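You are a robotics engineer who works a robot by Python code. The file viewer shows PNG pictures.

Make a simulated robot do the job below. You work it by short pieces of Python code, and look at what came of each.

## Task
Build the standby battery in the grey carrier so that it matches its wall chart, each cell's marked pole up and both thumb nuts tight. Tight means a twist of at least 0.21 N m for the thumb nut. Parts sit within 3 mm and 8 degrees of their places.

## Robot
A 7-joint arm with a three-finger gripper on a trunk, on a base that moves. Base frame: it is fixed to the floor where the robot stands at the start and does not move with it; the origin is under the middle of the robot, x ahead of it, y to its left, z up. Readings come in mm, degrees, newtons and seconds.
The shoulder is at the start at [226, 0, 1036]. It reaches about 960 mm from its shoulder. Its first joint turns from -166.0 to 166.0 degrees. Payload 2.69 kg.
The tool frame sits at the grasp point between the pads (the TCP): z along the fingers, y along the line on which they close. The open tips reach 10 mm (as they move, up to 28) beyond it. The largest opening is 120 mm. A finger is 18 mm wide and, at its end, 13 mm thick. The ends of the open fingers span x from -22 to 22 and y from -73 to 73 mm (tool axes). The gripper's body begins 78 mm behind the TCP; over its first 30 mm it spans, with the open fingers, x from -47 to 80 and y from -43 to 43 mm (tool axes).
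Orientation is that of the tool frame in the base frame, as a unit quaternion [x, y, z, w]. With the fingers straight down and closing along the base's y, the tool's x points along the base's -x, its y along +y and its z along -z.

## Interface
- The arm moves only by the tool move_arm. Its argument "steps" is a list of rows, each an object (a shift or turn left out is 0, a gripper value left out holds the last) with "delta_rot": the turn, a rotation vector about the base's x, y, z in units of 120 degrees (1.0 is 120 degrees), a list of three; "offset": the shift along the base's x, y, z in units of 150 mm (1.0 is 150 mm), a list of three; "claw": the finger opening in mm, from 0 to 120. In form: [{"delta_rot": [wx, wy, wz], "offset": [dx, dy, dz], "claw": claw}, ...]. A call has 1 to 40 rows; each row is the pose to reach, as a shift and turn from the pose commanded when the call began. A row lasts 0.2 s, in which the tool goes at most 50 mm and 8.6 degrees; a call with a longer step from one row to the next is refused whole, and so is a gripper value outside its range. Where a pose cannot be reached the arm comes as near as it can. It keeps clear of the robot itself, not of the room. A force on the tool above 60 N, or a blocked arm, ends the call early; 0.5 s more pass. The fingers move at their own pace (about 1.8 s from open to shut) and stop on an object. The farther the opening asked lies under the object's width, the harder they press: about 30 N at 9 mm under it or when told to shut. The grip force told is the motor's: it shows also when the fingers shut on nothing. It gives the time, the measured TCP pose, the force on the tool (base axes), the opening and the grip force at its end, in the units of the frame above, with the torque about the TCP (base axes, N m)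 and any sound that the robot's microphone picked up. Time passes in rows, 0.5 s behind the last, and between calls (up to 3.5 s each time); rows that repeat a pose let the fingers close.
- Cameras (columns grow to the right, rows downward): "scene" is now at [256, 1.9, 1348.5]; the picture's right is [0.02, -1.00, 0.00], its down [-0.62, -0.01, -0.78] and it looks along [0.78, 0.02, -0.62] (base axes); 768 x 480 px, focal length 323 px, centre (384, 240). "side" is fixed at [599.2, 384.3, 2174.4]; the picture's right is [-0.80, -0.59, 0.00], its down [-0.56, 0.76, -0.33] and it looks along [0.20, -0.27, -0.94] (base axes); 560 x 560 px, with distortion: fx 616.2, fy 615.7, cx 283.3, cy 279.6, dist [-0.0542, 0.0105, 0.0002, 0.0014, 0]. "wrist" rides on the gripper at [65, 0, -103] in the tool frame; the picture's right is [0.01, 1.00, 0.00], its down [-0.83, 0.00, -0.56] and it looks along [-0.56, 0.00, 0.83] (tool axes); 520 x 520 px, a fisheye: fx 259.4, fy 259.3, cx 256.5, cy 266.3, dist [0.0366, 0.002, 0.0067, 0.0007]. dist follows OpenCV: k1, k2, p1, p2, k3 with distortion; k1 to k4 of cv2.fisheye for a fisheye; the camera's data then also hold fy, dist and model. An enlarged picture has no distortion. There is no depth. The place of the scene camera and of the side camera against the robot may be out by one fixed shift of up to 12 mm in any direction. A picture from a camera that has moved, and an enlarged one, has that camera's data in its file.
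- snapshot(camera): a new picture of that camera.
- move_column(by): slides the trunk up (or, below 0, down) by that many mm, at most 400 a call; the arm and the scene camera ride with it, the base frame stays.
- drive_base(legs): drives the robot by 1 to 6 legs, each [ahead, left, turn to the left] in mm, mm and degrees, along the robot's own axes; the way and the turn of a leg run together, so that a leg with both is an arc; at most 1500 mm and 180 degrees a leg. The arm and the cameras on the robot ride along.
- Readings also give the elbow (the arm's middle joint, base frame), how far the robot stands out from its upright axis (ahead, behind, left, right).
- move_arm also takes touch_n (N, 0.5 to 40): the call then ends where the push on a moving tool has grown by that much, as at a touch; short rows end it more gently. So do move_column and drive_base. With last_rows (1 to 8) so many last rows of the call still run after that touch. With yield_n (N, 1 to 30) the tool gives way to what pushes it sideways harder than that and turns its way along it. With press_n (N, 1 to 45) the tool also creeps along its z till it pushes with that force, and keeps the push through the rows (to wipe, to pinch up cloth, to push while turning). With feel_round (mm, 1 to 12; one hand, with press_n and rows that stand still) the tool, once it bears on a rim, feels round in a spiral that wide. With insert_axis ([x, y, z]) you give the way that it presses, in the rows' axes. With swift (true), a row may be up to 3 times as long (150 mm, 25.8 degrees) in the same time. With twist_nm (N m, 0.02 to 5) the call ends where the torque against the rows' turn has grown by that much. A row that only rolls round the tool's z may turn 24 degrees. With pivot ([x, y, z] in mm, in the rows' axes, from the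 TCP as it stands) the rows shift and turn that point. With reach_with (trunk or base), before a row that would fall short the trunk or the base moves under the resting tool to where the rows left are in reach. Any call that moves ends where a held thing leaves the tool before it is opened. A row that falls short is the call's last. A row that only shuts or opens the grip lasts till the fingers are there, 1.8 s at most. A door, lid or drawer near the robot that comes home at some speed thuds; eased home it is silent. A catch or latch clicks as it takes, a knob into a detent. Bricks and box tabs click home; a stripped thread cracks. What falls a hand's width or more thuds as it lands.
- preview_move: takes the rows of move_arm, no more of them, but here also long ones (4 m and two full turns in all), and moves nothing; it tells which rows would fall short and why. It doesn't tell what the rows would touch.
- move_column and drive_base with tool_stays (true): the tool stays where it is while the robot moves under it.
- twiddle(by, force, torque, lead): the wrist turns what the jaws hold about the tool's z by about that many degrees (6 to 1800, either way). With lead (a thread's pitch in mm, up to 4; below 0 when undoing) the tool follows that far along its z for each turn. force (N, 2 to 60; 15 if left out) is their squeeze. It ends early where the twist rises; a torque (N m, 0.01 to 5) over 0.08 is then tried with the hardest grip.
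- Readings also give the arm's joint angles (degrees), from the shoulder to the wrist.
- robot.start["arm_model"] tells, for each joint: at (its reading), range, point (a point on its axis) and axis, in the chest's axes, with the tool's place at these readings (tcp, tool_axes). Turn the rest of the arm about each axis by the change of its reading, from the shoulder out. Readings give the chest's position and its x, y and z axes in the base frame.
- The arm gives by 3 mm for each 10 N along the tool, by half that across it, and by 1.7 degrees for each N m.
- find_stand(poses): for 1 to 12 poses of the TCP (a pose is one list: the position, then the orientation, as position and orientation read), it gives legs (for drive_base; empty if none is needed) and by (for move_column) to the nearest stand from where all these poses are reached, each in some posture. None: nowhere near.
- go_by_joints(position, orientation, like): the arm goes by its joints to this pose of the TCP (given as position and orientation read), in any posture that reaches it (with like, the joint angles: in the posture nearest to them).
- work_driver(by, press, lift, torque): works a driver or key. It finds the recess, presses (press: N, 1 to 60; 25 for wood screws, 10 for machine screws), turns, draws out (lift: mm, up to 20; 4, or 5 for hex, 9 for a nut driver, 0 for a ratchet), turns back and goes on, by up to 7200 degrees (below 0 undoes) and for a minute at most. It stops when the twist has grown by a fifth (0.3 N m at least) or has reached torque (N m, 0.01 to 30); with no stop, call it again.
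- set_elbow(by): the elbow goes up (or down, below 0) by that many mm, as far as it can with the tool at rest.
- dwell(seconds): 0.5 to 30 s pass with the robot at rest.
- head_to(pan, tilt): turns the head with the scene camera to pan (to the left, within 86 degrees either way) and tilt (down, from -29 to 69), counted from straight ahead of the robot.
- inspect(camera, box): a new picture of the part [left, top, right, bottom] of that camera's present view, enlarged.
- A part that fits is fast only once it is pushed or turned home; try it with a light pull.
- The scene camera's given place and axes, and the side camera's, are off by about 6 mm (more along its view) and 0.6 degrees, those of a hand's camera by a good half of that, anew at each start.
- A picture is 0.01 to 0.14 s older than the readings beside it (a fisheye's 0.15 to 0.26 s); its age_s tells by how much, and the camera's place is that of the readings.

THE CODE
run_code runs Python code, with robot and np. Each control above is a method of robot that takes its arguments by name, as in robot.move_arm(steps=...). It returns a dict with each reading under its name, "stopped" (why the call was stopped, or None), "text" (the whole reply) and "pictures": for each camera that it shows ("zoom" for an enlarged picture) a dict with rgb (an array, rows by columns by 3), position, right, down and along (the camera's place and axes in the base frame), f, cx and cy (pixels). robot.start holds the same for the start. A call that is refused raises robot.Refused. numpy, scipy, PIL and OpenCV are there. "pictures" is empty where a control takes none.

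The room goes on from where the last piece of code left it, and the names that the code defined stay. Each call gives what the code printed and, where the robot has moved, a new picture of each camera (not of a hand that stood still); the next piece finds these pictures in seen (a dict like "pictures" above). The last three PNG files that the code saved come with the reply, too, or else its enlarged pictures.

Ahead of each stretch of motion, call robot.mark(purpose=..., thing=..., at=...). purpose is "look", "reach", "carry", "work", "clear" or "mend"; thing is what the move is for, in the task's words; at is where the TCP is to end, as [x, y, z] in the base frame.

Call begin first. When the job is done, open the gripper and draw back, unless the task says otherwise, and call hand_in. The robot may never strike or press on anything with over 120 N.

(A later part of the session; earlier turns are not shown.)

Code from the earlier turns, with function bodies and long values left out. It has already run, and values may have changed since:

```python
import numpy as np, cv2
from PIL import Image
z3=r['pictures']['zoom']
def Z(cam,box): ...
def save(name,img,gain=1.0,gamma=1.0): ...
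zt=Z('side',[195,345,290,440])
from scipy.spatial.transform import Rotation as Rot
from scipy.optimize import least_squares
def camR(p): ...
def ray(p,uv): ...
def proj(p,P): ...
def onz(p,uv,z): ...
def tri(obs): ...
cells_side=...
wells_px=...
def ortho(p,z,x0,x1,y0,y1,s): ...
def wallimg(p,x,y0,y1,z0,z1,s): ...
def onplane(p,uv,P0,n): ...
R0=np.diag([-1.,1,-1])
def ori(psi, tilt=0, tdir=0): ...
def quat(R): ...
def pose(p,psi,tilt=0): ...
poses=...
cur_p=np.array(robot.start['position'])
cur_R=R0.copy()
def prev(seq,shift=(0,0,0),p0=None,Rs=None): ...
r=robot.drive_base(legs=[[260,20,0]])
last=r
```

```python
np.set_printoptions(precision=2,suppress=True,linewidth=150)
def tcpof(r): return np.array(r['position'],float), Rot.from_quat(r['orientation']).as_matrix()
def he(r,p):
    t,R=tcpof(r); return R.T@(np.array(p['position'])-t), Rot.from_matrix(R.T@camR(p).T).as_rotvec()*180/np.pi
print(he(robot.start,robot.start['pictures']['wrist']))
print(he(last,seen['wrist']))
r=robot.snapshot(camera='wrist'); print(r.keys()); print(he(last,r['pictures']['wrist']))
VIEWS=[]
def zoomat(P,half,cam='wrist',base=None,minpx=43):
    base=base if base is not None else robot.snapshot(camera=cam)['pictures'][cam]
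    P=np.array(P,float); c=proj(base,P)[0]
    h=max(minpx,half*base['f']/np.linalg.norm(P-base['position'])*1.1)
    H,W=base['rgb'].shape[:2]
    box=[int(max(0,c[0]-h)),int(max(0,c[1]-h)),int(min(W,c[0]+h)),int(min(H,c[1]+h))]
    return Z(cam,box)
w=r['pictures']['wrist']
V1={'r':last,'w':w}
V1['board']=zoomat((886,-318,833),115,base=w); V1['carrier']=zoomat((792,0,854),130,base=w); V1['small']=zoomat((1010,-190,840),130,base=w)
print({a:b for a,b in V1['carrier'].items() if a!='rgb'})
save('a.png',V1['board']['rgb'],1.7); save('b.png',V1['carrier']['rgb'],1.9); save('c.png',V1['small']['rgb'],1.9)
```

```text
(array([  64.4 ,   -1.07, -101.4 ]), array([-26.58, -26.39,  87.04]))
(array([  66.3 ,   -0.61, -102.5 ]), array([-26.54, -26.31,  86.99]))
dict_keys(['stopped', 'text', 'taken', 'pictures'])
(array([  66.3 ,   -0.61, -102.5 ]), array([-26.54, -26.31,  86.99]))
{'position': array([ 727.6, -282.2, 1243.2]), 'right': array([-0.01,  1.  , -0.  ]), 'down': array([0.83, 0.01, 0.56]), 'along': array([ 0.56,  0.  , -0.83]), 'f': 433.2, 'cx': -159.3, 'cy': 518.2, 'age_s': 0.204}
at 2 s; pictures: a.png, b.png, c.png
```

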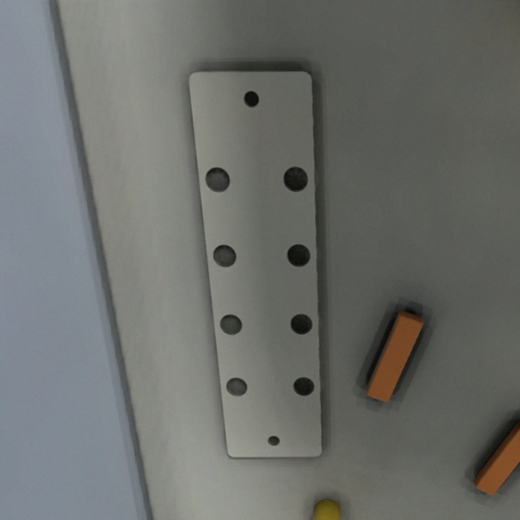

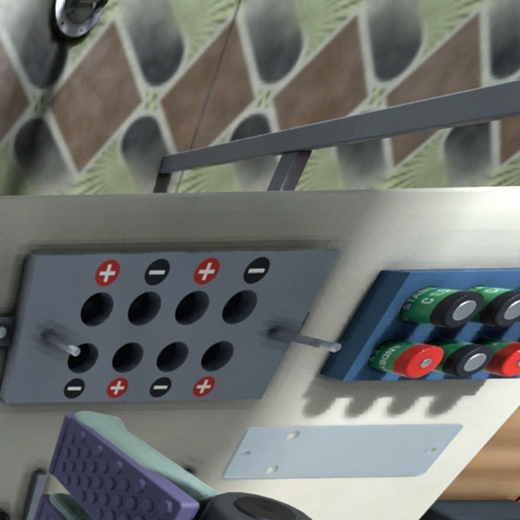

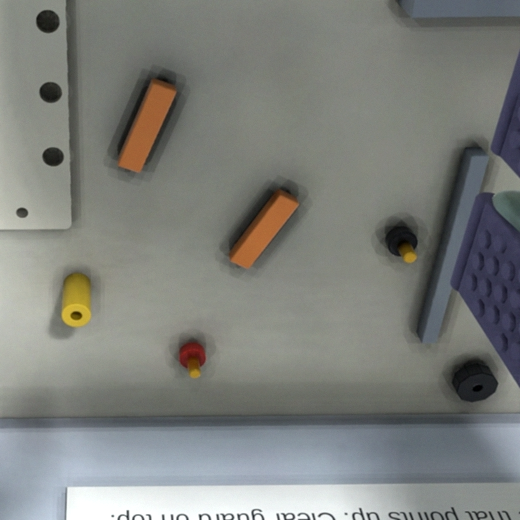

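```python
HE=[]  # given camera pose in the tool frame, per reading
def addhe(r,p):
    t,R=tcpof(r); HE.append((R.T@(np.array(p['position'])-t), R.T@camR(p).T))
addhe(robot.start,robot.start['pictures']['wrist']); addhe(last,w)
def mount():
    m=np.mean([h[0] for h in HE],0); m=np.clip(m,[64.5,-.5,-103.5],[65.5,.5,-102.5])
    return m, Rot.from_matrix(np.array([h[1] for h in HE])).mean().as_matrix()
def toolof(p):
    m,Rm=mount(); R=camR(p).T@Rm.T; return np.array(p['position'])-R@m, R
def wpic(): return robot.snapshot(camera='wrist')['pictures']['wrist']
cmd={}
cmd['p'],cmd['R']=toolof(w); cmd['g']=120.
LOG=[]
def rv(R): return np.degrees(Rot.from_matrix(R).as_rotvec())
def yawof(R):
    M=R@R0.T; return float(np.degrees(np.arctan2(M[1,0]-M[0,1],M[0,0]+M[1,1])))
def send(P,Rs,G,quiet=False,**kw):
    rows=[{'offset':[float(v) for v in (p-cmd['p'])/150],'delta_rot':[float(v) for v in rv(R@cmd['R'].T)/120],'claw':float(g)} for p,R,g in zip(P,Rs,G)]
    r=robot.move_arm(steps=rows,**kw)
    return after(r,(np.array(P[-1],float),Rs[-1],G[-1]),quiet)
def after(r,goal=None,quiet=False):
    global last,w
    last=r; w=wpic(); addhe(r,w); t,R=toolof(w)
    if goal is not None and not r['stopped']:
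        cmd['p'],cmd['R'],cmd['g']=goal
    else:
        cmd['p'],cmd['R']=t,R
        if goal is not None: cmd['g']=goal[2]
    LOG.append((r['time'],cmd['p'].copy(),t,np.array(r['position'])))
    if not quiet:
        print('t',r['time'],'stop',r['stopped'],'| tcp',t,'yaw %.2f'%yawof(R),'err',t-cmd['p'],rv(R@cmd['R'].T),'| F',r['force'],'T',r['ft_torque'],'gap',r['finger_gap'],'grip',r['grasp_force'])
        extra=[l for l in r['text'].split('\n') if not any(l.startswith(k) for k in ('time','position','orientation','force:','ft_torque','finger_gap','grasp_force','joint angles','elbow','trunk travel','robot x','stands out','chest','head pan'))]
        if extra: print('   ',extra)
    return r
def path(way,v=42.,wmax=8.0,rad=25.,ease=True):
    """way: list of (pos, psi or R or None, claw or None). Smooth path with rounded corners."""
    P=[cmd['p']]; Rs=[cmd['R']]; G=[cmd['g']]
    for p,o,g in way:
        P.append(np.array(p,float)); Rs.append(Rs[-1] if o is None else (ori(o) if np.isscalar(o) else o)); G.append(G[-1] if g is None else g)
    # dense samples, uniform in row time
    D=[];DR=[];DG=[];dt=0.05
    acc=np.zeros(3)
    for i in range(len(P)-1):
        dr=rv(Rs[i+1]@Rs[i].T); n=max(np.linalg.norm(P[i+1]-P[i])/v,np.linalg.norm(dr)/wmax,0.3)
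        k=int(np.ceil(n/dt))
        for s in np.arange(k)/k:
            D.append(P[i]+(P[i+1]-P[i])*s); DR.append(Rot.from_rotvec(np.radians(dr*s)).as_matrix()@Rs[i]); DG.append(G[i]+(G[i+1]-G[i])*s)
    D.append(P[-1]);DR.append(Rs[-1]);DG.append(G[-1])
    D=np.array(D);DG=np.array(DG);DR=np.array(DR)
    k=max(1,int(round(2*rad/v/dt))) if len(way)>1 else int(1/dt)
    def sm(A):
        A2=np.concatenate([np.repeat(A[:1],k,0),A,np.repeat(A[-1:],k,0)]); c=np.cumsum(np.concatenate([A2[:1]*0,A2]),0); return (c[k:]-c[:-k])/k
    D=sm(D);DG=sm(DG);DR=sm(DR)
    n=max(1,int(np.ceil((len(D)-1)*dt))); idx=np.round(np.linspace(0,len(D)-1,n+1)[1:]).astype(int)
    def orth(M):
        U,_,Vt=np.linalg.svd(M); return U@Vt
    Po=[D[i] for i in idx]; Ro=[orth(DR[i]) for i in idx]; Go=[float(np.clip(DG[i],0,120)) for i in idx]
    Po[-1]=P[-1];Ro[-1]=Rs[-1];Go[-1]=G[-1]
    return Po,Ro,Go
def go(way,v=42.,wmax=7.8,rad=20.,hold=0,quiet=False,**kw):
    P,Rs,G=path(way,v,wmax,rad)
    P+=[P[-1]]*hold; Rs+=[Rs[-1]]*hold; G+=[G[-1]]*hold
    assert len(P)<=40,len(P)
    return send(P,Rs,G,quiet,**kw)
robot.mark(purpose='reach',thing='first cell in the tray',at=[767,328,893])
r=go([((780,-10,1010),15,75)])
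print(r['text'])
V2={'r':last,'w':w}
V2['carrier']=zoomat((792,0,854),115,base=w)
save('a.png',V2['carrier']['rgb'],1.6)
```

```text
t 4.4 stop None | tcp [ 779.74  -13.56 1010.85] yaw 14.91 err [-0.26 -3.56  0.85] [-0.19 -0.37 -0.09] | F [0.7, 0.3, 0.0] T [-0.02, 0.03, 0.02] gap 74.7 grip 0.0
    ["joints allow a turn about the tool's z of: [270.0, -50.0]"]
time: 4.4
position: [779.1, -11.5, 1013.0]
orientation: [-0.129, 0.992, -0.002, 0.003]
force: [0.7, 0.3, 0.0]
ft_torque: [-0.02, 0.03, 0.02]
finger_gap: 74.7
grasp_force: 0.0
joint angles: [-64.2, 105.7, 57.5, 131.3, -123.6, -102.0, -89.9]
elbow: [659.6, 317.1, 1150.9]
joints allow a turn about the tool's z of: [270.0, -50.0]
trunk travel left (down, up): [-613.0, 0.0]
robot x, y, heading: [263.5, 19.0, 0.4]
stands out: [568.0, 306.0, 357.0, 306.0]
chest position: [388.1, 22.0, 1034.7]
chest axes: [[1.0, 0.0045, 0.0], [-0.0045, 1.0, 0.0], [0.0, 0.0, 1.0]]
head pan, tilt: [1.1, 38.6]
at 4 s; pictures: scene, wrist, side, a.png
```

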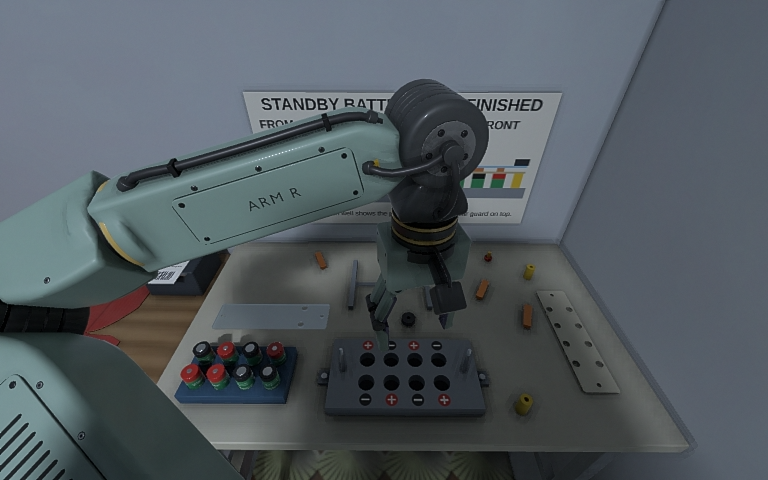

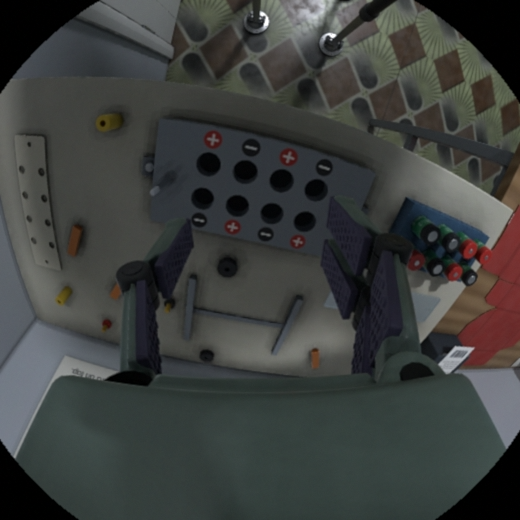

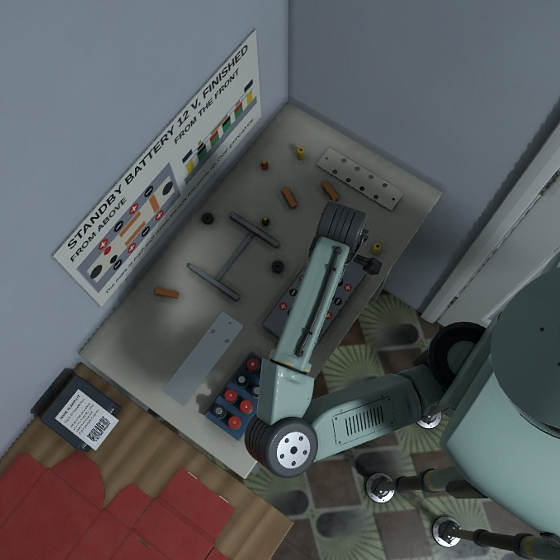

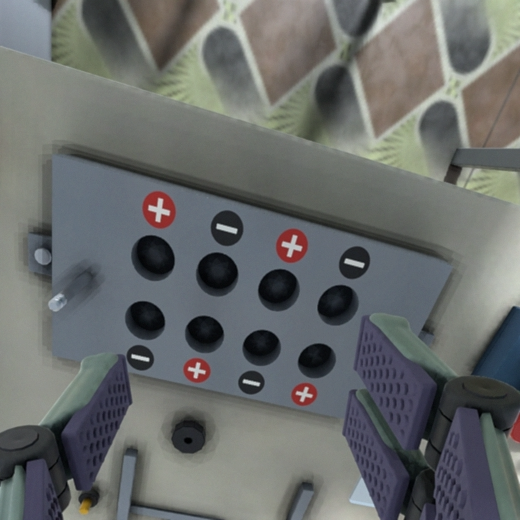

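```python
print(w['position'],w['age_s'],seen['wrist']['position'],last['pictures']['wrist']['position'] if 'wrist' in last['pictures'] else None)
w2=wpic(); print(w2['position'],toolof(w2)[0])
print(V2['carrier']['position'])
AM=robot.start['arm_model']
def fk(q,r):
    T=np.eye(4)
    for i in range(7):
        a=np.array(AM['axis'][i]);a=a/np.linalg.norm(a);p=np.array(AM['point'][i]);R=Rot.from_rotvec(a*np.radians(q[i]-AM['at'][i])).as_matrix()
        M=np.eye(4);M[:3,:3]=R;M[:3,3]=p-R@p;T=T@M
    C=np.array(r['chest axes']).T
    return np.array(r['chest position'])+C@(T[:3,:3]@np.array(AM['tcp'])+T[:3,3])
print(fk(last['joint angles'],last), last['position'])
print([h[0] for h in HE])
```

```text
[ 716.1  -30.5 1113. ] 0.189 [ 716.1  -30.5 1113. ] None
[ 716.1  -30.5 1113. ] [ 779.74  -13.56 1010.85]
[ 716.1  -30.5 1113. ]
[ 780.79  -11.22 1009.81] [779.1, -11.5, 1013.0]
[array([  64.4 ,   -1.07, -101.4 ]), array([  66.3 ,   -0.61, -102.5 ]), array([  65.22,   -2.73, -100.34])]
at 4 s; pictures: none, as the robot has not moved
```

```python
from scipy.ndimage import map_coordinates, gaussian_filter, gaussian_filter1d
def samp(pic,P):
    sh=P.shape[:-1]; uv=proj(pic,P.reshape(-1,3)); im=pic['rgb']
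    if '_f' not in pic: pic['_f']=np.sqrt(im.astype(np.float32)/255)*255
    out=np.stack([map_coordinates(pic['_f'][...,c],[uv[:,1]-OFF,uv[:,0]-OFF],order=1,cval=np.nan) for c in range(3)],-1)
    return out.reshape(*sh,3)
OFF=0.5   # pixel centre convention: centre (384,240) for 768x480
def fitc(pic,C,r,search=3.,dr=1.0,angs=None,fixr=False,E=None,pol=0,ch=None):
    """circle in the plane through C spanned by E (default horizontal). pol>0: brighter inside"""
    C=np.array(C,float); E=np.eye(3)[:2] if E is None else np.array(E)
    a=np.radians(np.arange(0,360,4) if angs is None else angs); U=np.c_[np.cos(a),np.sin(a)]
    def sc(I):
        if ch is not None: return (I@np.array(ch,float))*(pol or 1) if pol else np.abs(I@np.array(ch,float))
        return I.mean(-1)*pol if pol else np.linalg.norm(I,axis=-1)
    c=np.zeros(2)
    if search>0:
        st=max(0.35,search/14); g=np.arange(-search,search+1e-6,st); G=np.stack(np.meshgrid(g,g,indexing='ij'),-1).reshape(-1,2)
        Us=U[::2]; e=max(0.5,st)
        I=samp(pic,C+(G[:,None]+Us*(r-e))@E)-samp(pic,C+(G[:,None]+Us*(r+e))@E)
        s=np.nan_to_num(sc(I)); s=np.sign(s)*np.sqrt(np.abs(s)); c=G[np.argmax(s.mean(1))]
    rr=r
    for it in range(3):
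        d=dr if it<2 else min(dr,0.6)
        t=np.arange(-d-.3,d+.301,0.05)
        I=samp(pic,C+(c+U[:,None]*(rr+t)[None,:,None])@E)
        px=np.linalg.norm(C-pic['position'])/pic['f']
        Gd=-gaussian_filter1d(np.nan_to_num(I),max(1.5,px*1.0/0.05),axis=1,order=1,mode='nearest'); s=sc(Gd); s[np.isnan(I).any((1,2))]=0
        s=s[:,6:-6]; tt=t[6:-6]; k=s.argmax(1); m=s.max(1); ok=(k>0)&(k<len(tt)-1)&(m>0.25*np.median(m))&(m>0)
        if ok.sum()<8: return None
        Q=c+U[ok]*(rr+tt[k[ok]])[:,None]
        f=least_squares(lambda x:np.linalg.norm(Q-x[:2],axis=1)-(r if fixr else x[2]),[*c,rr],loss='cauchy',f_scale=0.12)
        c=f.x[:2]; rr=r if fixr else f.x[2]
    res=f.fun; good=np.abs(res)<0.3
    return {'c':C+c@E,'r':rr,'q':good.sum()/len(a),'rms':float(np.sqrt(np.mean(res[good]**2))) if good.any() else 9,'pts':C+Q[good]@E}
def draw(pic,fits=(),pts=(),gain=1.6,scale=1):
    im=np.clip(pic['rgb'].astype(float)*gain,0,255).astype(np.uint8).copy()
    if scale!=1: im=cv2.resize(im,None,fx=scale,fy=scale,interpolation=cv2.INTER_CUBIC)
    for f in fits:
        if f is None: continue
        for u in proj(pic,f['pts']): cv2.circle(im,(int(u[0]*scale),int(u[1]*scale)),1,(0,255,0),-1)
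        u=proj(pic,f['c'])[0]*scale; cv2.drawMarker(im,(int(u[0]),int(u[1])),(255,255,0),cv2.MARKER_CROSS,9,1)
    for p in pts:
        for u in proj(pic,p)*scale: cv2.circle(im,(int(u[0]),int(u[1])),1,(255,0,255),-1)
    return im
def sv(name,*ims): Image.fromarray(np.concatenate(ims,1)).save(name)
# carrier model: u toward +x (far), v toward +y (left)
CAR={'c':np.array([792.8,0.9,854.]),'a':1.3}
def cp(u,v,h=0):
    a=np.radians(CAR['a']); return CAR['c']+np.array([u*np.cos(a)-v*np.sin(a),u*np.sin(a)+v*np.cos(a),h])
WV=[60,20,-20,-60]
pic=V2['carrier']; F=[]
for u,rr in ((-47.5,10.5),(-20,13.5),(20,13.5),(47.5,10.5)):
    for v in WV:
        f=fitc(pic,cp(u,v),rr,search=10,dr=1.5); F.append(f); print(u,v,f['c'],'r %.2f q %.2f rms %.2f'%(f['r'],f['q'],f['rms']))
sv('a.png',draw(pic,F,scale=2))
```

```text
-47.5 60 [743.71  48.85 854.  ] r 9.76 q 0.37 rms 0.17
-47.5 20 [748.32  14.82 854.  ] r 10.39 q 0.34 rms 0.14
-47.5 -20 [745.45 -26.47 854.  ] r 9.77 q 0.42 rms 0.18
-47.5 -60 [750.27 -68.38 854.  ] r 10.50 q 0.31 rms 0.14
-20 60 [777.23  49.88 854.  ] r 12.32 q 1.00 rms 0.06
-20 20 [778.09  12.05 854.  ] r 12.31 q 1.00 rms 0.06
-20 -20 [778.99 -25.84 854.  ] r 12.32 q 1.00 rms 0.08
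-20 -60 [779.83 -63.72 854.  ] r 12.33 q 1.00 rms 0.07
20 60 [815.06  50.75 854.  ] r 12.28 q 1.00 rms 0.05
20 20 [815.92  12.9  854.  ] r 12.27 q 1.00 rms 0.05
20 -20 [816.79 -24.93 854.  ] r 12.27 q 1.00 rms 0.05
20 -60 [817.66 -62.81 854.  ] r 12.29 q 1.00 rms 0.06
47.5 60 [842.51  51.75 854.  ] r 10.38 q 0.48 rms 0.14
47.5 20 [843.25  14.19 854.  ] r 10.50 q 0.38 rms 0.15
47.5 -20 [844.16 -25.   854.  ] r 10.42 q 0.50 rms 0.14
47.5 -60 [844.97 -61.43 854.  ] r 10.56 q 0.44 rms 0.14
at 4 s; pictures: a.png
```

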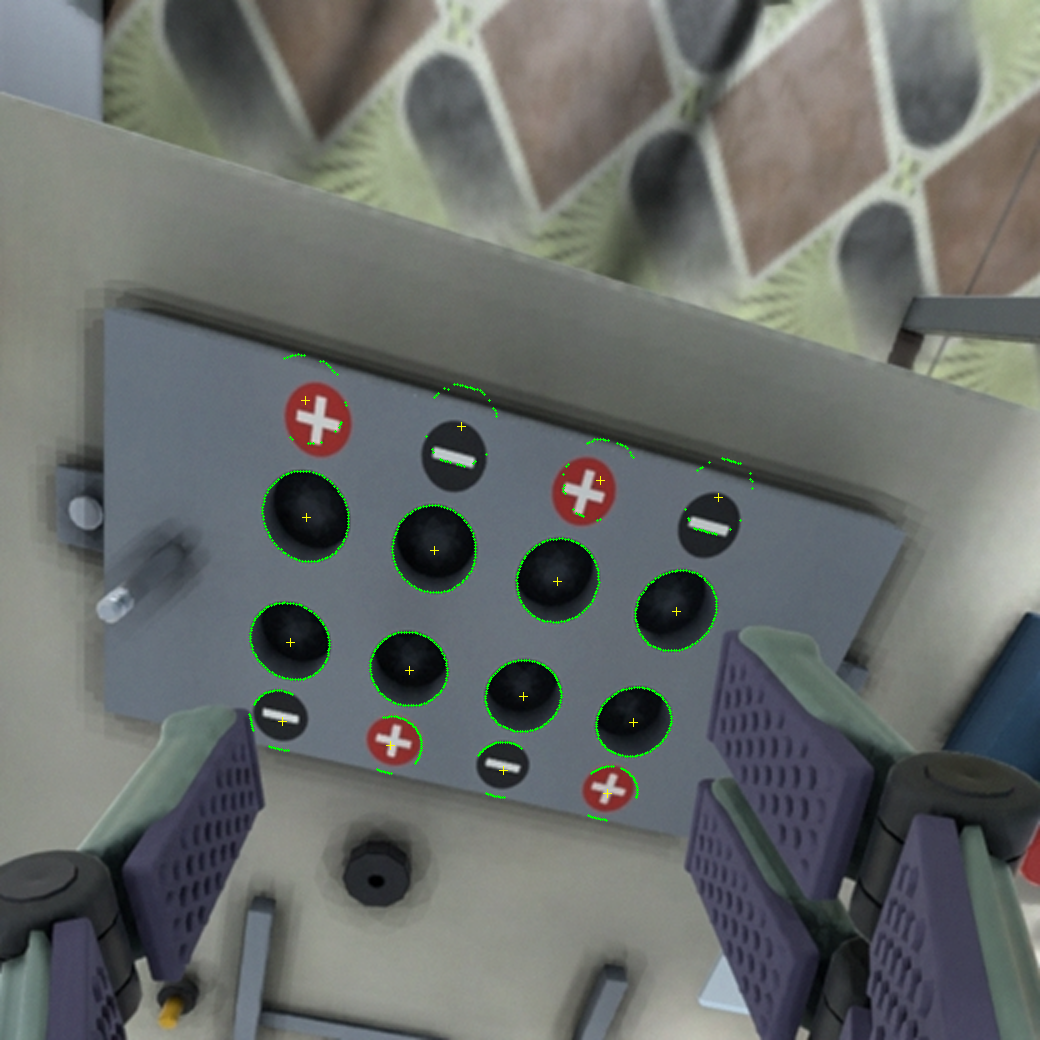

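```python
wf2=F[4:12]
pic=V1['carrier']; F1=[]
for u in (-20,20):
    for v in WV:
        f=fitc(pic,cp(u*0.97,v*0.97)+[3,-12,0],12.6,search=12,dr=1.5,pol=-1); F1.append(f); print(u,v,f['c'],'r %.2f q %.2f rms %.2f'%(f['r'],f['q'],f['rms']))
X=[]
for a,b in zip(F1,wf2):
    x,e=tri([(V1['carrier'],proj(V1['carrier'],a['c'])[0]),(V2['carrier'],proj(V2['carrier'],b['c'])[0])]); print(x,e); X.append(x)
X=np.array(X); print(np.linalg.norm(X[0]-X[3])/3,np.linalg.norm(X[0]-X[4]))
sv('a.png',draw(pic,F1,scale=2))
```

```text
-20 60 [777.87  43.32 854.  ] r 12.48 q 1.00 rms 0.06
-20 20 [778.77   4.79 854.  ] r 12.46 q 1.00 rms 0.06
-20 -20 [779.71 -33.81 854.  ] r 12.44 q 1.00 rms 0.06
-20 -60 [780.64 -72.35 854.  ] r 12.46 q 1.00 rms 0.06
20 60 [816.37  44.17 854.  ] r 12.43 q 1.00 rms 0.06
20 20 [817.32   5.6  854.  ] r 12.42 q 1.00 rms 0.06
20 -20 [818.27 -32.91 854.  ] r 12.40 q 1.00 rms 0.05
20 -60 [819.2  -71.51 854.  ] r 12.40 q 0.89 rms 0.05
[779.74  53.52 841.96] [0.3, 0.3]
[780.71  14.   841.67] [0.3, 0.3]
[781.72 -25.67 841.41] [0.3, 0.3]
[782.67 -65.39 841.25] [0.3, 0.3]
[819.38  54.42 841.97] [0.3, 0.3]
[820.43  14.89 841.62] [0.3, 0.3]
[821.45 -24.71 841.38] [0.2, 0.2]
[822.46 -64.46 841.15] [0.2, 0.2]
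39.65086244126632 39.64813324981099
at 4 s; pictures: a.png
```

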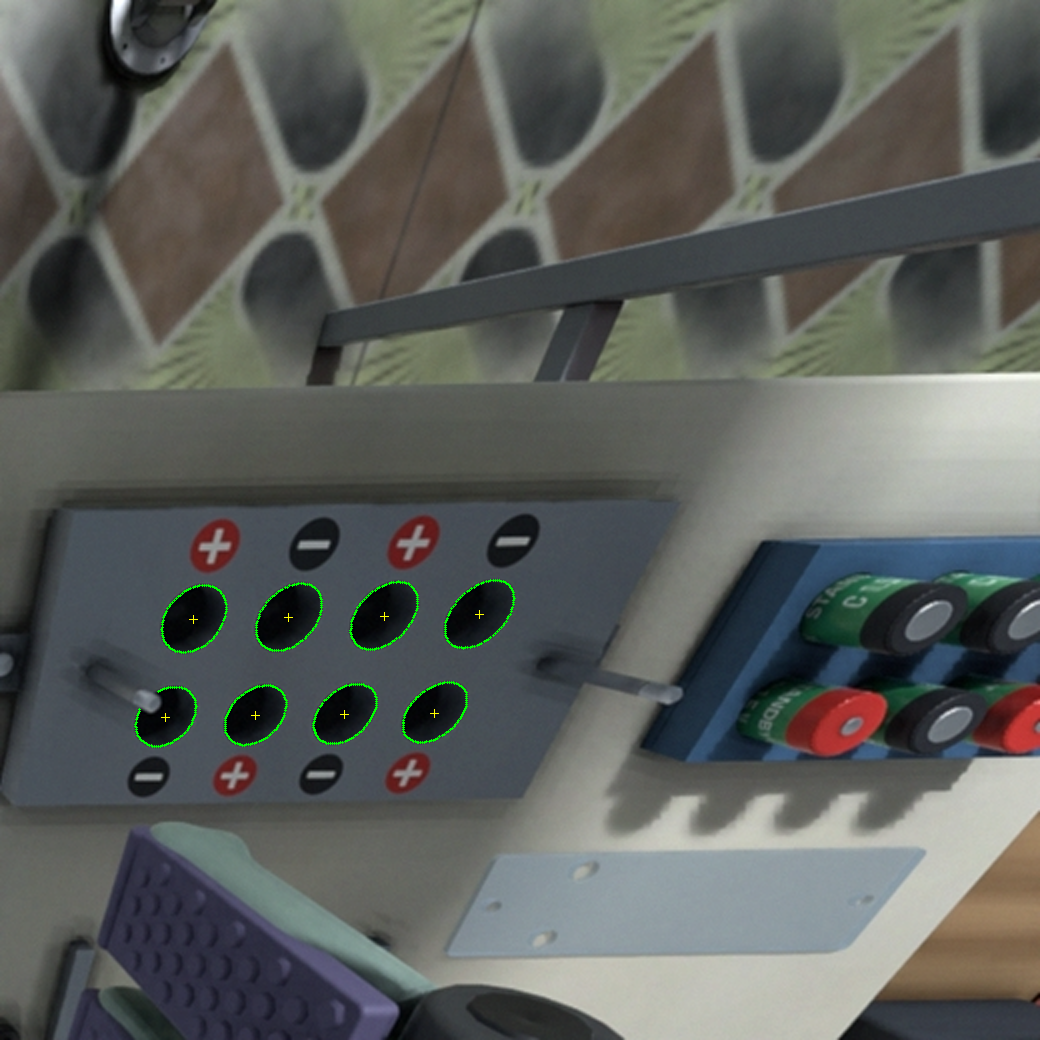

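```python
Fc={}
for k,uv in cells_side.items():
    c=onz(zt,uv,884.5)[0]; f=fitc(zt,c,12.4,search=1.5,dr=.8); Fc[k]=f; print(k,f['c'],'r %.2f q %.2f'%(f['r'],f['q']))
print(np.linalg.norm(Fc['f0']['c']-Fc['f3']['c'])/3)
Fw={}
for k,uv in wells_px.items():
    c=onz(z3,uv,854)[0]; f=fitc(z3,c,13,search=1.5,dr=.8,pol=-1); Fw[k]=f; print(k,f['c'],'r %.2f q %.2f'%(f['r'],f['q']))
print(np.linalg.norm(Fw['f0']['c']-Fw['f3']['c'])/3)
SH=np.array([802.3,-5.3,839.5])-np.mean([f['c'] for f in Fw.values()],0); print('shift',SH)
CAR={'c':np.array([802.3,-5.3,839.5]),'a':1.35}
zz=zoomat(cp(-20,-20),22,base=w); f=fitc(zz,cp(-20,-20),13,search=3); print(f['c'],f['r'])
zz2=zoomat((795,230,872),45,base=w)
sv('a.png',draw(zz,[f],gain=3),draw(zz2))
sv('b.png',draw(zt,Fc.values(),scale=2))
```

```text
f0 [803.8  331.08 884.5 ] r 12.77 q 0.71
f1 [805.99 291.1  884.5 ] r 12.69 q 0.91
f2 [806.64 250.54 884.5 ] r 12.06 q 0.68
f3 [807.93 211.32 884.5 ] r 12.65 q 0.90
n0 [765.01 330.06 884.5 ] r 12.78 q 0.83
n1 [765.96 290.21 884.5 ] r 12.79 q 0.88
n2 [766.05 250.78 884.5 ] r 12.79 q 0.77
n3 [767.09 211.09 884.5 ] r 12.87 q 0.69
39.944685025877746
f0 [811.14  61.59 854.  ] r 13.18 q 1.00
f1 [812.09  21.71 854.  ] r 13.19 q 1.00
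f2 [813.06 -18.19 854.  ] r 13.17 q 1.00
f3 [814.01 -58.08 854.  ] r 13.17 q 1.00
n0 [771.25  60.56 854.  ] r 13.18 q 1.00
n1 [772.22  20.64 854.  ] r 13.20 q 1.00
n2 [773.19 -19.26 854.  ] r 13.19 q 1.00
n3 [774.15 -59.2  854.  ] r 13.18 q 1.00
39.89973671226349
shift [  9.66  -6.52 -14.5 ]
[782.38 -25.61 839.5 ] 13.20144037021614
at 4 s; pictures: a.png, b.png
```

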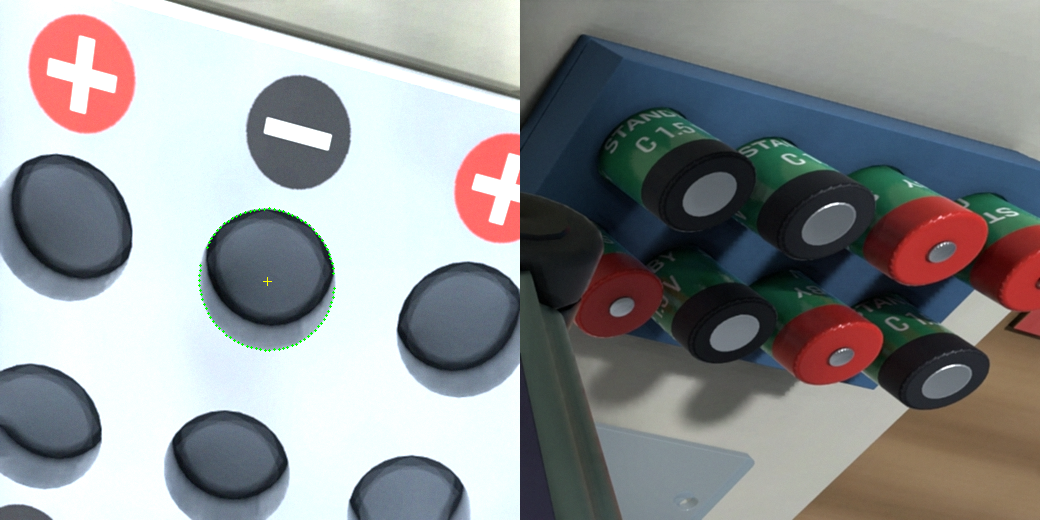

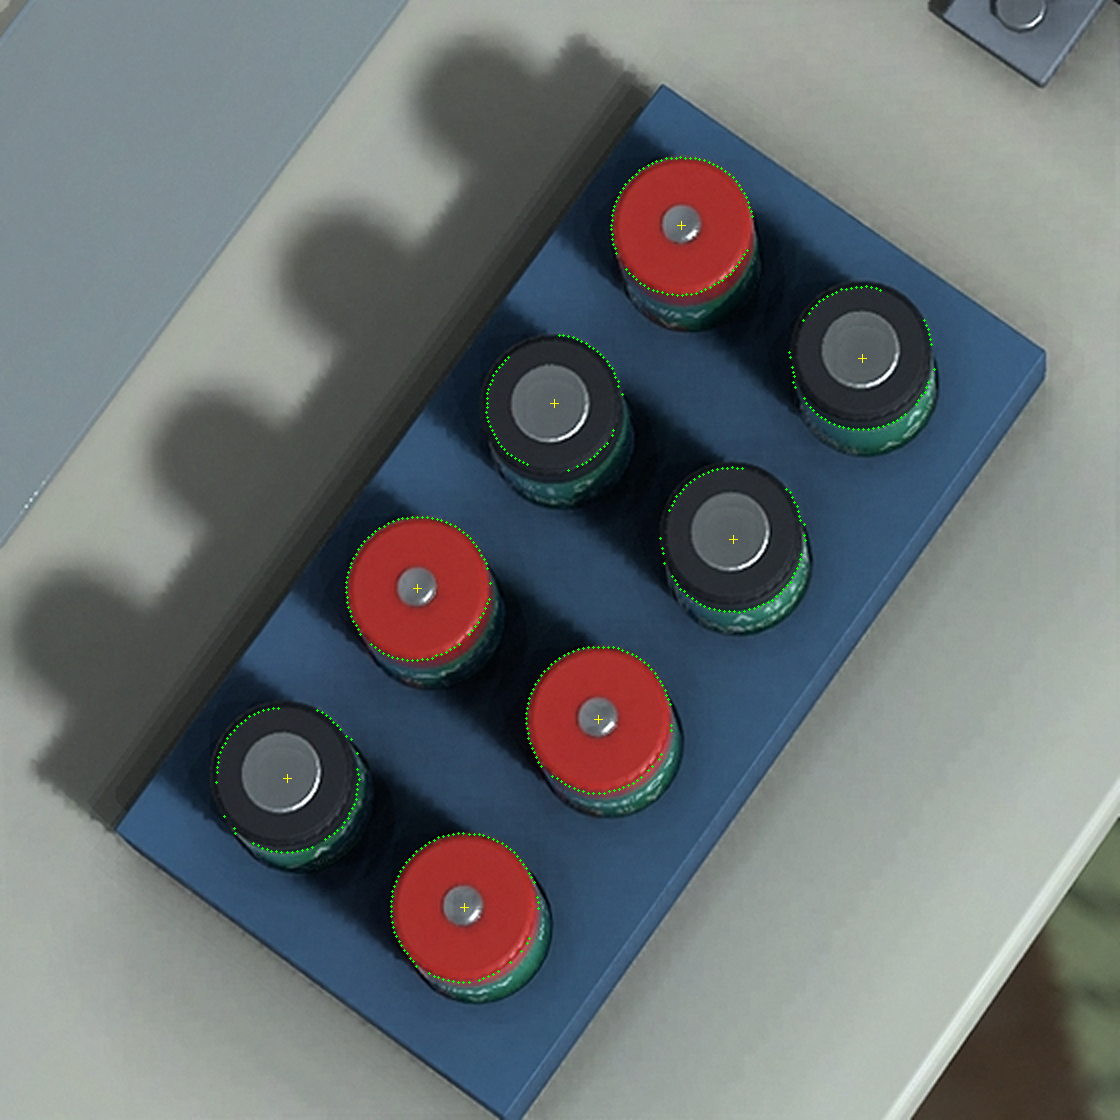

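```python
TR={k:f['c']+SH for k,f in Fc.items()}
for k,uv in cells_side.items(): TR[k]=onz(zt,uv,886)[0]+SH
print(TR)
def prevw(way):
    return prev([(p,psi) for p,psi in way],(0,0,0),cmd['p'],cmd['R'])
print(prevw([((775,323,915),45),((775,323,878),45),((783,-66,930),45),((783,-66,878),45),((815,323,915),-45),((823,-65,880),-45)]))
c=TR['n0']
r=go([((c[0],c[1]-25,935),43,40),((c[0],c[1],914),45,38)],hold=1)
V3={'r':last,'w':w}
V3['tray']=zoomat(c+[15,-30,0],70,base=w); V3['cell']=zoomat(c,25,base=w)
sv('a.png',draw(V3['tray']),draw(V3['cell'],pts=[c]))
print(r['joint angles'])
```

```text
{'f0': array([815.22, 324.22, 871.5 ]), 'f1': array([815.89, 284.55, 871.5 ]), 'f2': array([816.86, 244.42, 871.5 ]), 'f3': array([817.98, 204.62, 871.5 ]), 'n0': array([775.13, 323.37, 871.5 ]), 'n1': array([776.17, 283.6 , 871.5 ]), 'n2': array([777.01, 243.41, 871.5 ]), 'n3': array([778.01, 203.55, 871.5 ])}
every row is in reach
t 6.8 stop None | tcp [775.72 325.16 915.87] yaw 44.83 err [0.59 1.79 1.87] [ 0.04  0.08 -0.17] | F [-0.7, -0.5, -1.0] T [0.0, -0.01, 0.0] gap 38.7 grip 0.0
    ["joints allow a turn about the tool's z of: [230.0, -100.0]"]
[-106.1, 100.5, 78.0, 117.1, -104.9, -95.9, -57.3]
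at 7 s; pictures: scene, wrist, side, a.png
```

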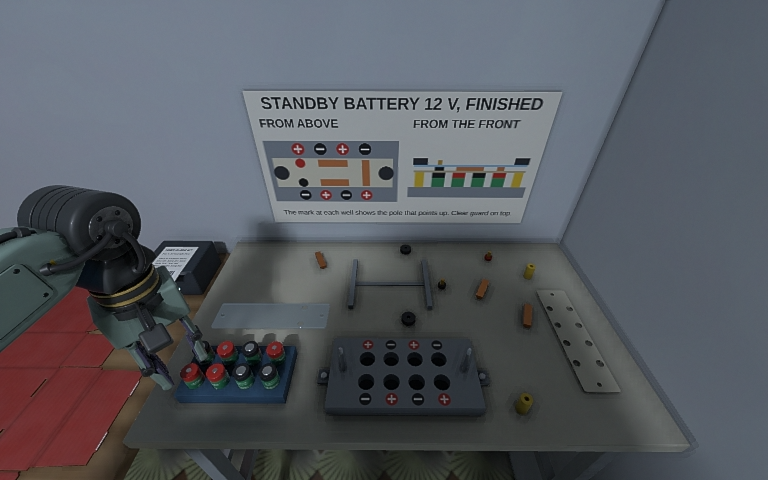

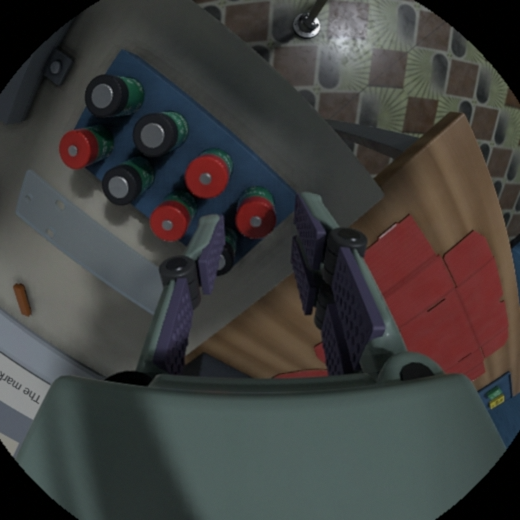

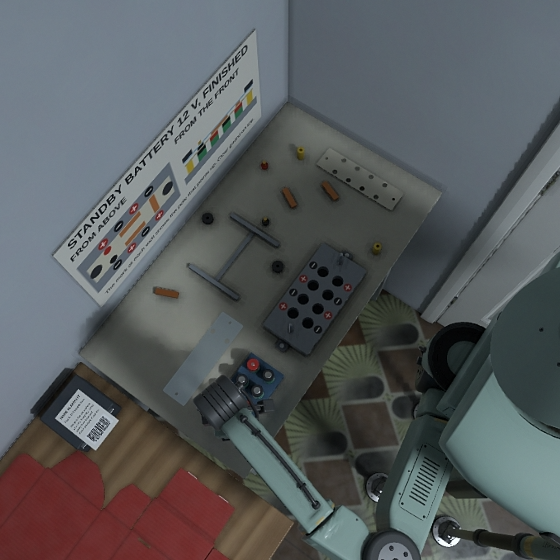

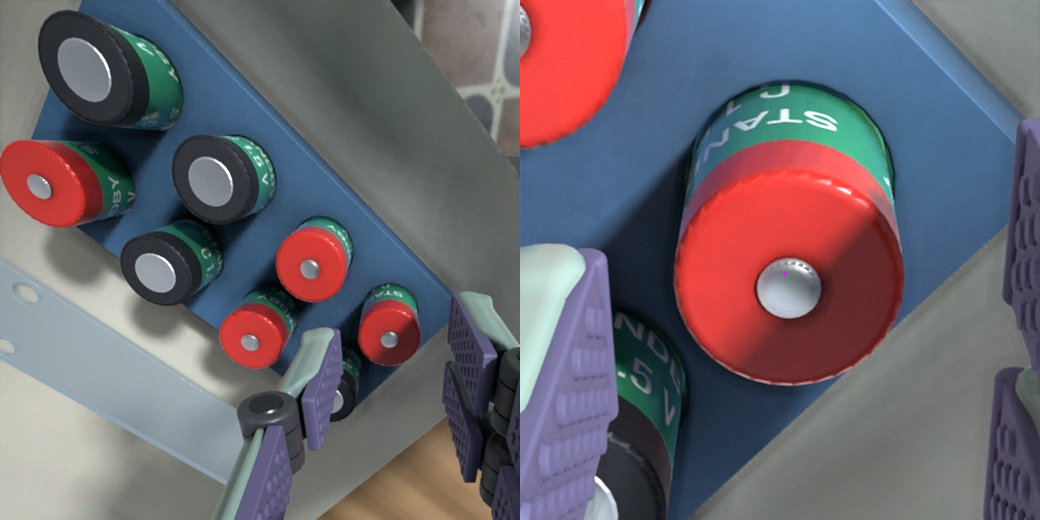

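```python
def toolpic(pic,m=None,Rm=None):
    """same picture, posed in the tool frame"""
    if m is None: m,Rm=MT['m'],MT['R']
    q=dict(pic); q['position']=m; q['right'],q['down'],q['along']=Rm.T; return q
def posed(pic,p,R):
    q=dict(pic); q['position']=p+R@MT['m']; q['right'],q['down'],q['along']=(R@MT['R']).T; return q
MT={}; MT['m'],MT['R']=mount(); print(MT)
zl=Z('wrist',[170,205,250,305]); zr=Z('wrist',[270,185,380,325])
def padpts(g,zt_=27.8):
    P=[]
    for x0,x1,y in ((-9,9,-g/2),(4,22,g/2),(-22,-4,g/2)):
        for x in np.linspace(x0,x1,10): P.append((x,y,zt_))
        for z in np.arange(zt_-40,zt_,2): P+= [(x0,y,z),(x1,y,z)]
    return np.array(P)
sv('a.png',draw(toolpic(zl),pts=[padpts(38.7)],gain=2.2,scale=2))
sv('b.png',draw(toolpic(zr),pts=[padpts(38.7)],gain=2.2,scale=2))
zch=Z('scene',[240,85,565,230]); save('c.png',zch['rgb'],1.3)
```

```text
{'m': array([  65.17,   -0.5 , -102.5 ]), 'R': array([[ 0.  , -0.83, -0.56],
       [ 1.  ,  0.  ,  0.  ],
       [-0.  , -0.56,  0.83]])}
at 7 s; pictures: a.png, b.png, c.png
```

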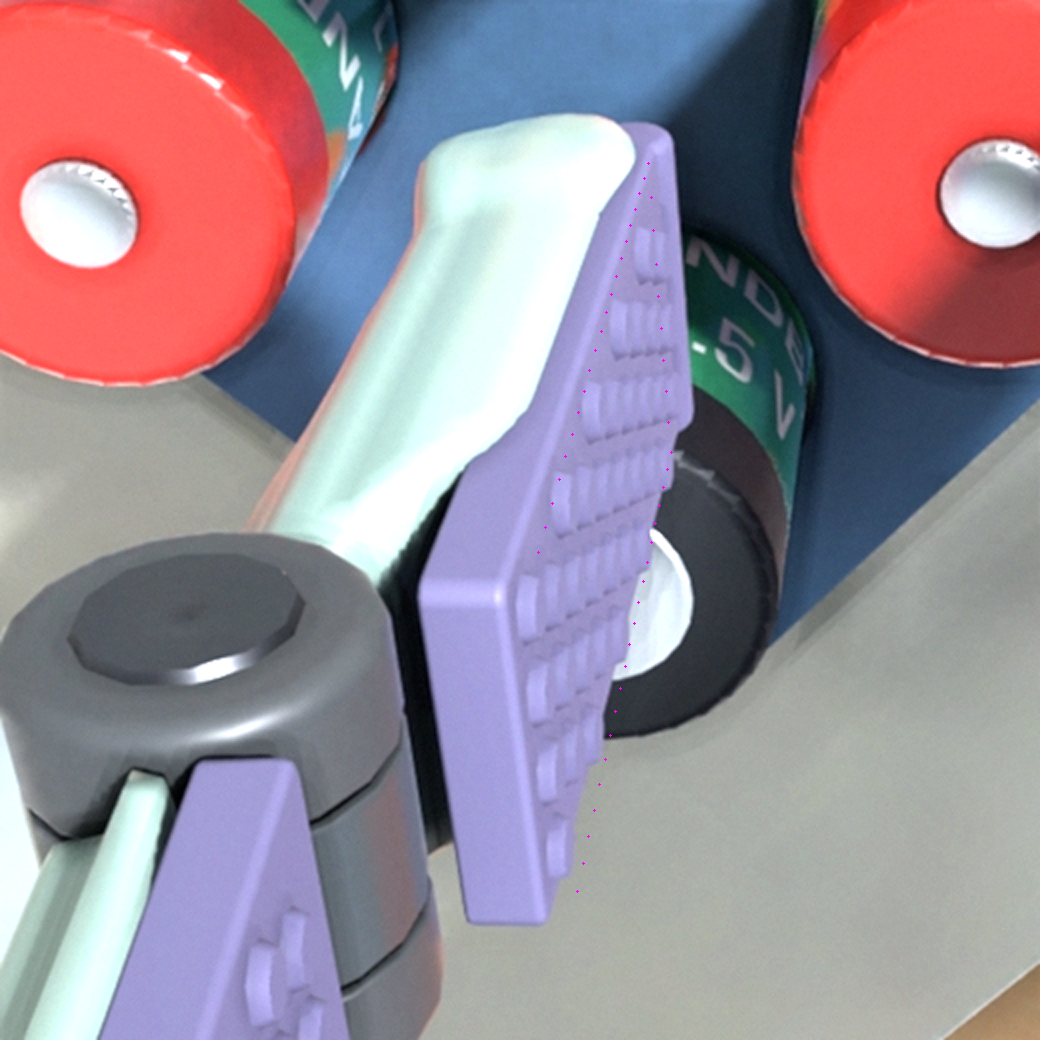

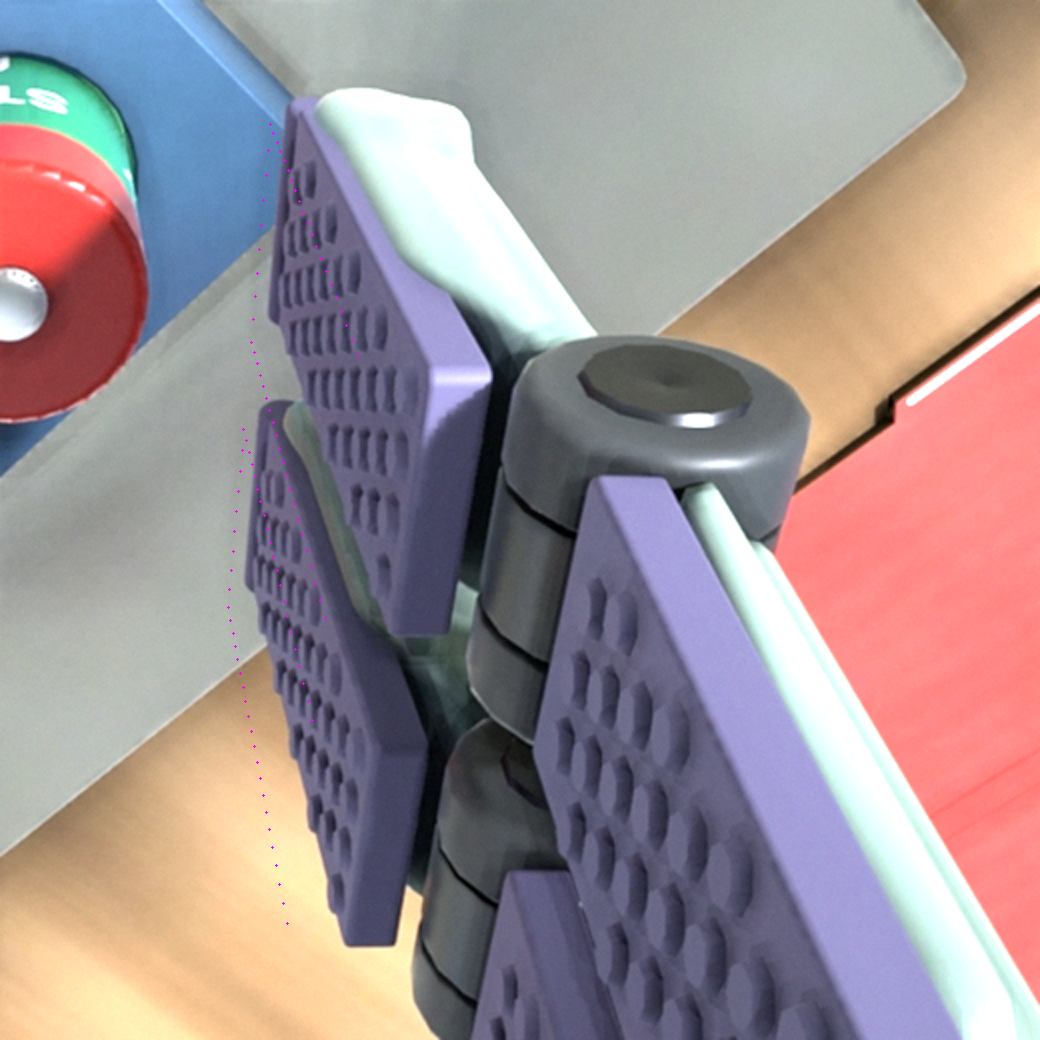

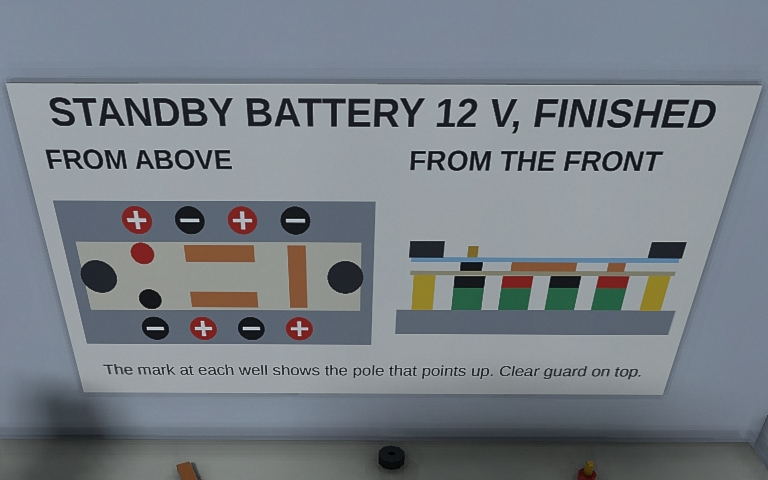

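```python
m0,Rm0=mount()
obs=[(zl,(668,128),0,1,1),(zl,(693,422),0,-1,1),(zl,(503,600),0,1,0),(zl,(547,922),0,-1,0),
     (zr,(289,102),1,1,1),(zr,(269,320),1,-1,1),(zr,(428,378),1,1,0),(zr,(392,635),1,-1,0),
     (zr,(261,405),-1,1,1),(zr,(246,586),-1,-1,1),(zr,(381,757),-1,1,0),(zr,(346,943),-1,-1,0)]
def resid(x):
    m=x[:3]; Rm=Rot.from_rotvec(np.radians(x[3:6])).as_matrix()@Rm0; wd,off,L,hg=x[6:10]; out=[]
    for pic,uv,fi,sx,tip in obs:
        P=np.array([fi*off+sx*wd,(-hg if fi==0 else hg),27.7-(0 if tip else L)])
        out+=list((proj(toolpic(pic,m,Rm),P)[0]*2-np.array(uv))/3)
    out+=list(x[3:6]/0.35)+[(off-13)/0.3,(wd-9)/0.5,(hg-19.6)/0.4]
    return np.array(out)
f=least_squares(resid,[*m0,0,0,0,9,13,40,19.6]); print(f.x, np.round(f.fun,1))
J=f.jac; print(np.sqrt(np.diag(np.linalg.inv(J.T@J))))
MT['m']=f.x[:3].copy(); MT['R']=Rot.from_rotvec(np.radians(f.x[3:6])).as_matrix()@Rm0
V3['cmd']=(cmd['p'].copy(),cmd['R'].copy())
# cell tops in tool-based frame
pic=posed(V3['tray'],cmd['p'],cmd['R'])
for k,uv in {'n3':(84,69),'n2':(210,180),'f2':(155,272),'f3':(39,187),'n1':(310,269),'f1':(250,342),'n0':(393,339)}.items():
    print(k,onz(pic,uv,871.5)[0],TR[k])
```

```text
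[  59.81   -1.4  -105.74    0.08    1.61    0.22    8.35   12.53   48.28   20.29] [-3.6  2.5 -5.1 -4.3  3.9 -2.3  2.6  3.4  2.5  2.2  3.3 -2.3 -2.1 -1.4 -2.1  0.8  3.2  0.5  3.3 -3.2 -3.7 -1.4 -1.2  4.6  0.2  4.6  0.6 -1.6 -1.3
  1.7]
[0.97 0.29 2.1  0.11 0.23 0.13 0.14 0.19 0.85 0.3 ]
n3 [780.65 201.14 871.5 ] [778.01 203.55 871.5 ]
n2 [779.32 241.89 871.5 ] [777.01 243.41 871.5 ]
f2 [819.48 243.21 871.5 ] [816.86 244.42 871.5 ]
f3 [821.15 202.92 871.5 ] [817.98 204.62 871.5 ]
n1 [778.25 282.91 871.5 ] [776.17 283.6  871.5 ]
f1 [817.95 283.73 871.5 ] [815.89 284.55 871.5 ]
n0 [775.96 323.86 871.5 ] [775.13 323.37 871.5 ]
at 7 s; pictures: none, as the robot has not moved
```

```python
def resid(x):
    m=x[:3]; Rm=Rot.from_rotvec(np.radians(x[3:6])).as_matrix()@Rm0; wt,wb,off,L,ht,hb,ht2,hb2=x[6:]; out=[]
    for pic,uv,fi,sx,tip in obs:
        P=np.array([fi*off+sx*(wt if tip else wb),(-(ht if tip else hb) if fi==0 else (ht2 if tip else hb2)),27.7-(0 if tip else L)])
        out+=list((proj(toolpic(pic,m,Rm),P)[0]*2-np.array(uv))/3)
    out+=list(x[3:6]/0.35)+[(off-13)/0.3,(ht-19.6)/0.6,(ht2-ht)/.1,(hb2-hb)/1]
    return np.array(out)
f=least_squares(resid,[*m0,0,0,0,9,9,13,40,19.6,19.6,19.6,19.6]); print(f.x, np.round(f.fun,1))
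J=f.jac; print(np.sqrt(np.diag(np.linalg.inv(J.T@J))))
MT['m']=f.x[:3].copy(); MT['R']=Rot.from_rotvec(np.radians(f.x[3:6])).as_matrix()@Rm0
pic=posed(V3['tray'],cmd['p'],cmd['R'])
for k,uv in {'n3':(84,69),'n2':(210,180),'f2':(155,272),'f3':(39,187),'n1':(310,269),'f1':(250,342),'n0':(393,339)}.items():
    print(k,onz(pic,uv,871.5)[0],TR[k])
```

```text
[  64.23   -1.42 -104.76    0.05   -0.02    0.24    9.11    8.37   12.97   46.18   19.67   21.35   19.67   21.41] [ 0.4  0.5 -0.4 -0.   0.4 -0.1 -0.4  0.1 -0.2 -0.6  0.   0.2  0.8  0.9  0.4 -0.7  0.2 -0.1 -0.1 -0.2 -1.8 -1.2  0.4  1.1  0.2 -0.1  0.7 -0.1  0.1
  0.   0.1]
[1.32 0.69 2.63 0.24 0.3  0.16 0.2  0.18 0.24 1.02 0.38 0.46 0.39 0.47]
n3 [779.92 201.84 871.5 ] [778.01 203.55 871.5 ]
n2 [778.88 241.95 871.5 ] [777.01 243.41 871.5 ]
f2 [819.31 243.04 871.5 ] [816.86 244.42 871.5 ]
f3 [820.49 203.15 871.5 ] [817.98 204.62 871.5 ]
n1 [778.08 282.77 871.5 ] [776.17 283.6  871.5 ]
f1 [818.26 283.6  871.5 ] [815.89 284.55 871.5 ]
n0 [776.05 323.97 871.5 ] [775.13 323.37 871.5 ]
at 7 s; pictures: none, as the robot has not moved
```

```python
def grip(g,**kw): return send([cmd['p']],[cmd['R']],[g],**kw)
def go_grip(way,g,v=25,**kw):
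    P,Rs,G=path(way,v=v); P+=[P[-1]]*2; Rs+=[Rs[-1]]*2; G+=[G[-1],g]
    return send(P,Rs,G,**kw)
robot.mark(purpose='reach',thing='plus-up cell',at=[775.6,323.6,880])
r=go_grip([((775.6,323.6,880),45,38)],17,v=16)
V4={'r':last,'w':w,'cmd':(cmd['p'].copy(),cmd['R'].copy())}
V4['cell']=zoomat((775.6,323.6,865),32,base=w)
sv('a.png',draw(V4['cell'],scale=2))
```

```text
t 8.9 stop None | tcp [777.12 324.09 879.4 ] yaw 44.81 err [ 1.52  0.49 -0.6 ] [-0.13  0.12 -0.19] | F [2.0, -2.0, 0.3] T [-0.05, -0.07, 0.0] gap 24.7 grip 20.9
    ['mean force: [0.93, -0.46, 0.11]', "joints allow a turn about the tool's z of: [230.0, -110.0]"]
at 9 s; pictures: scene, wrist, side, a.png
```

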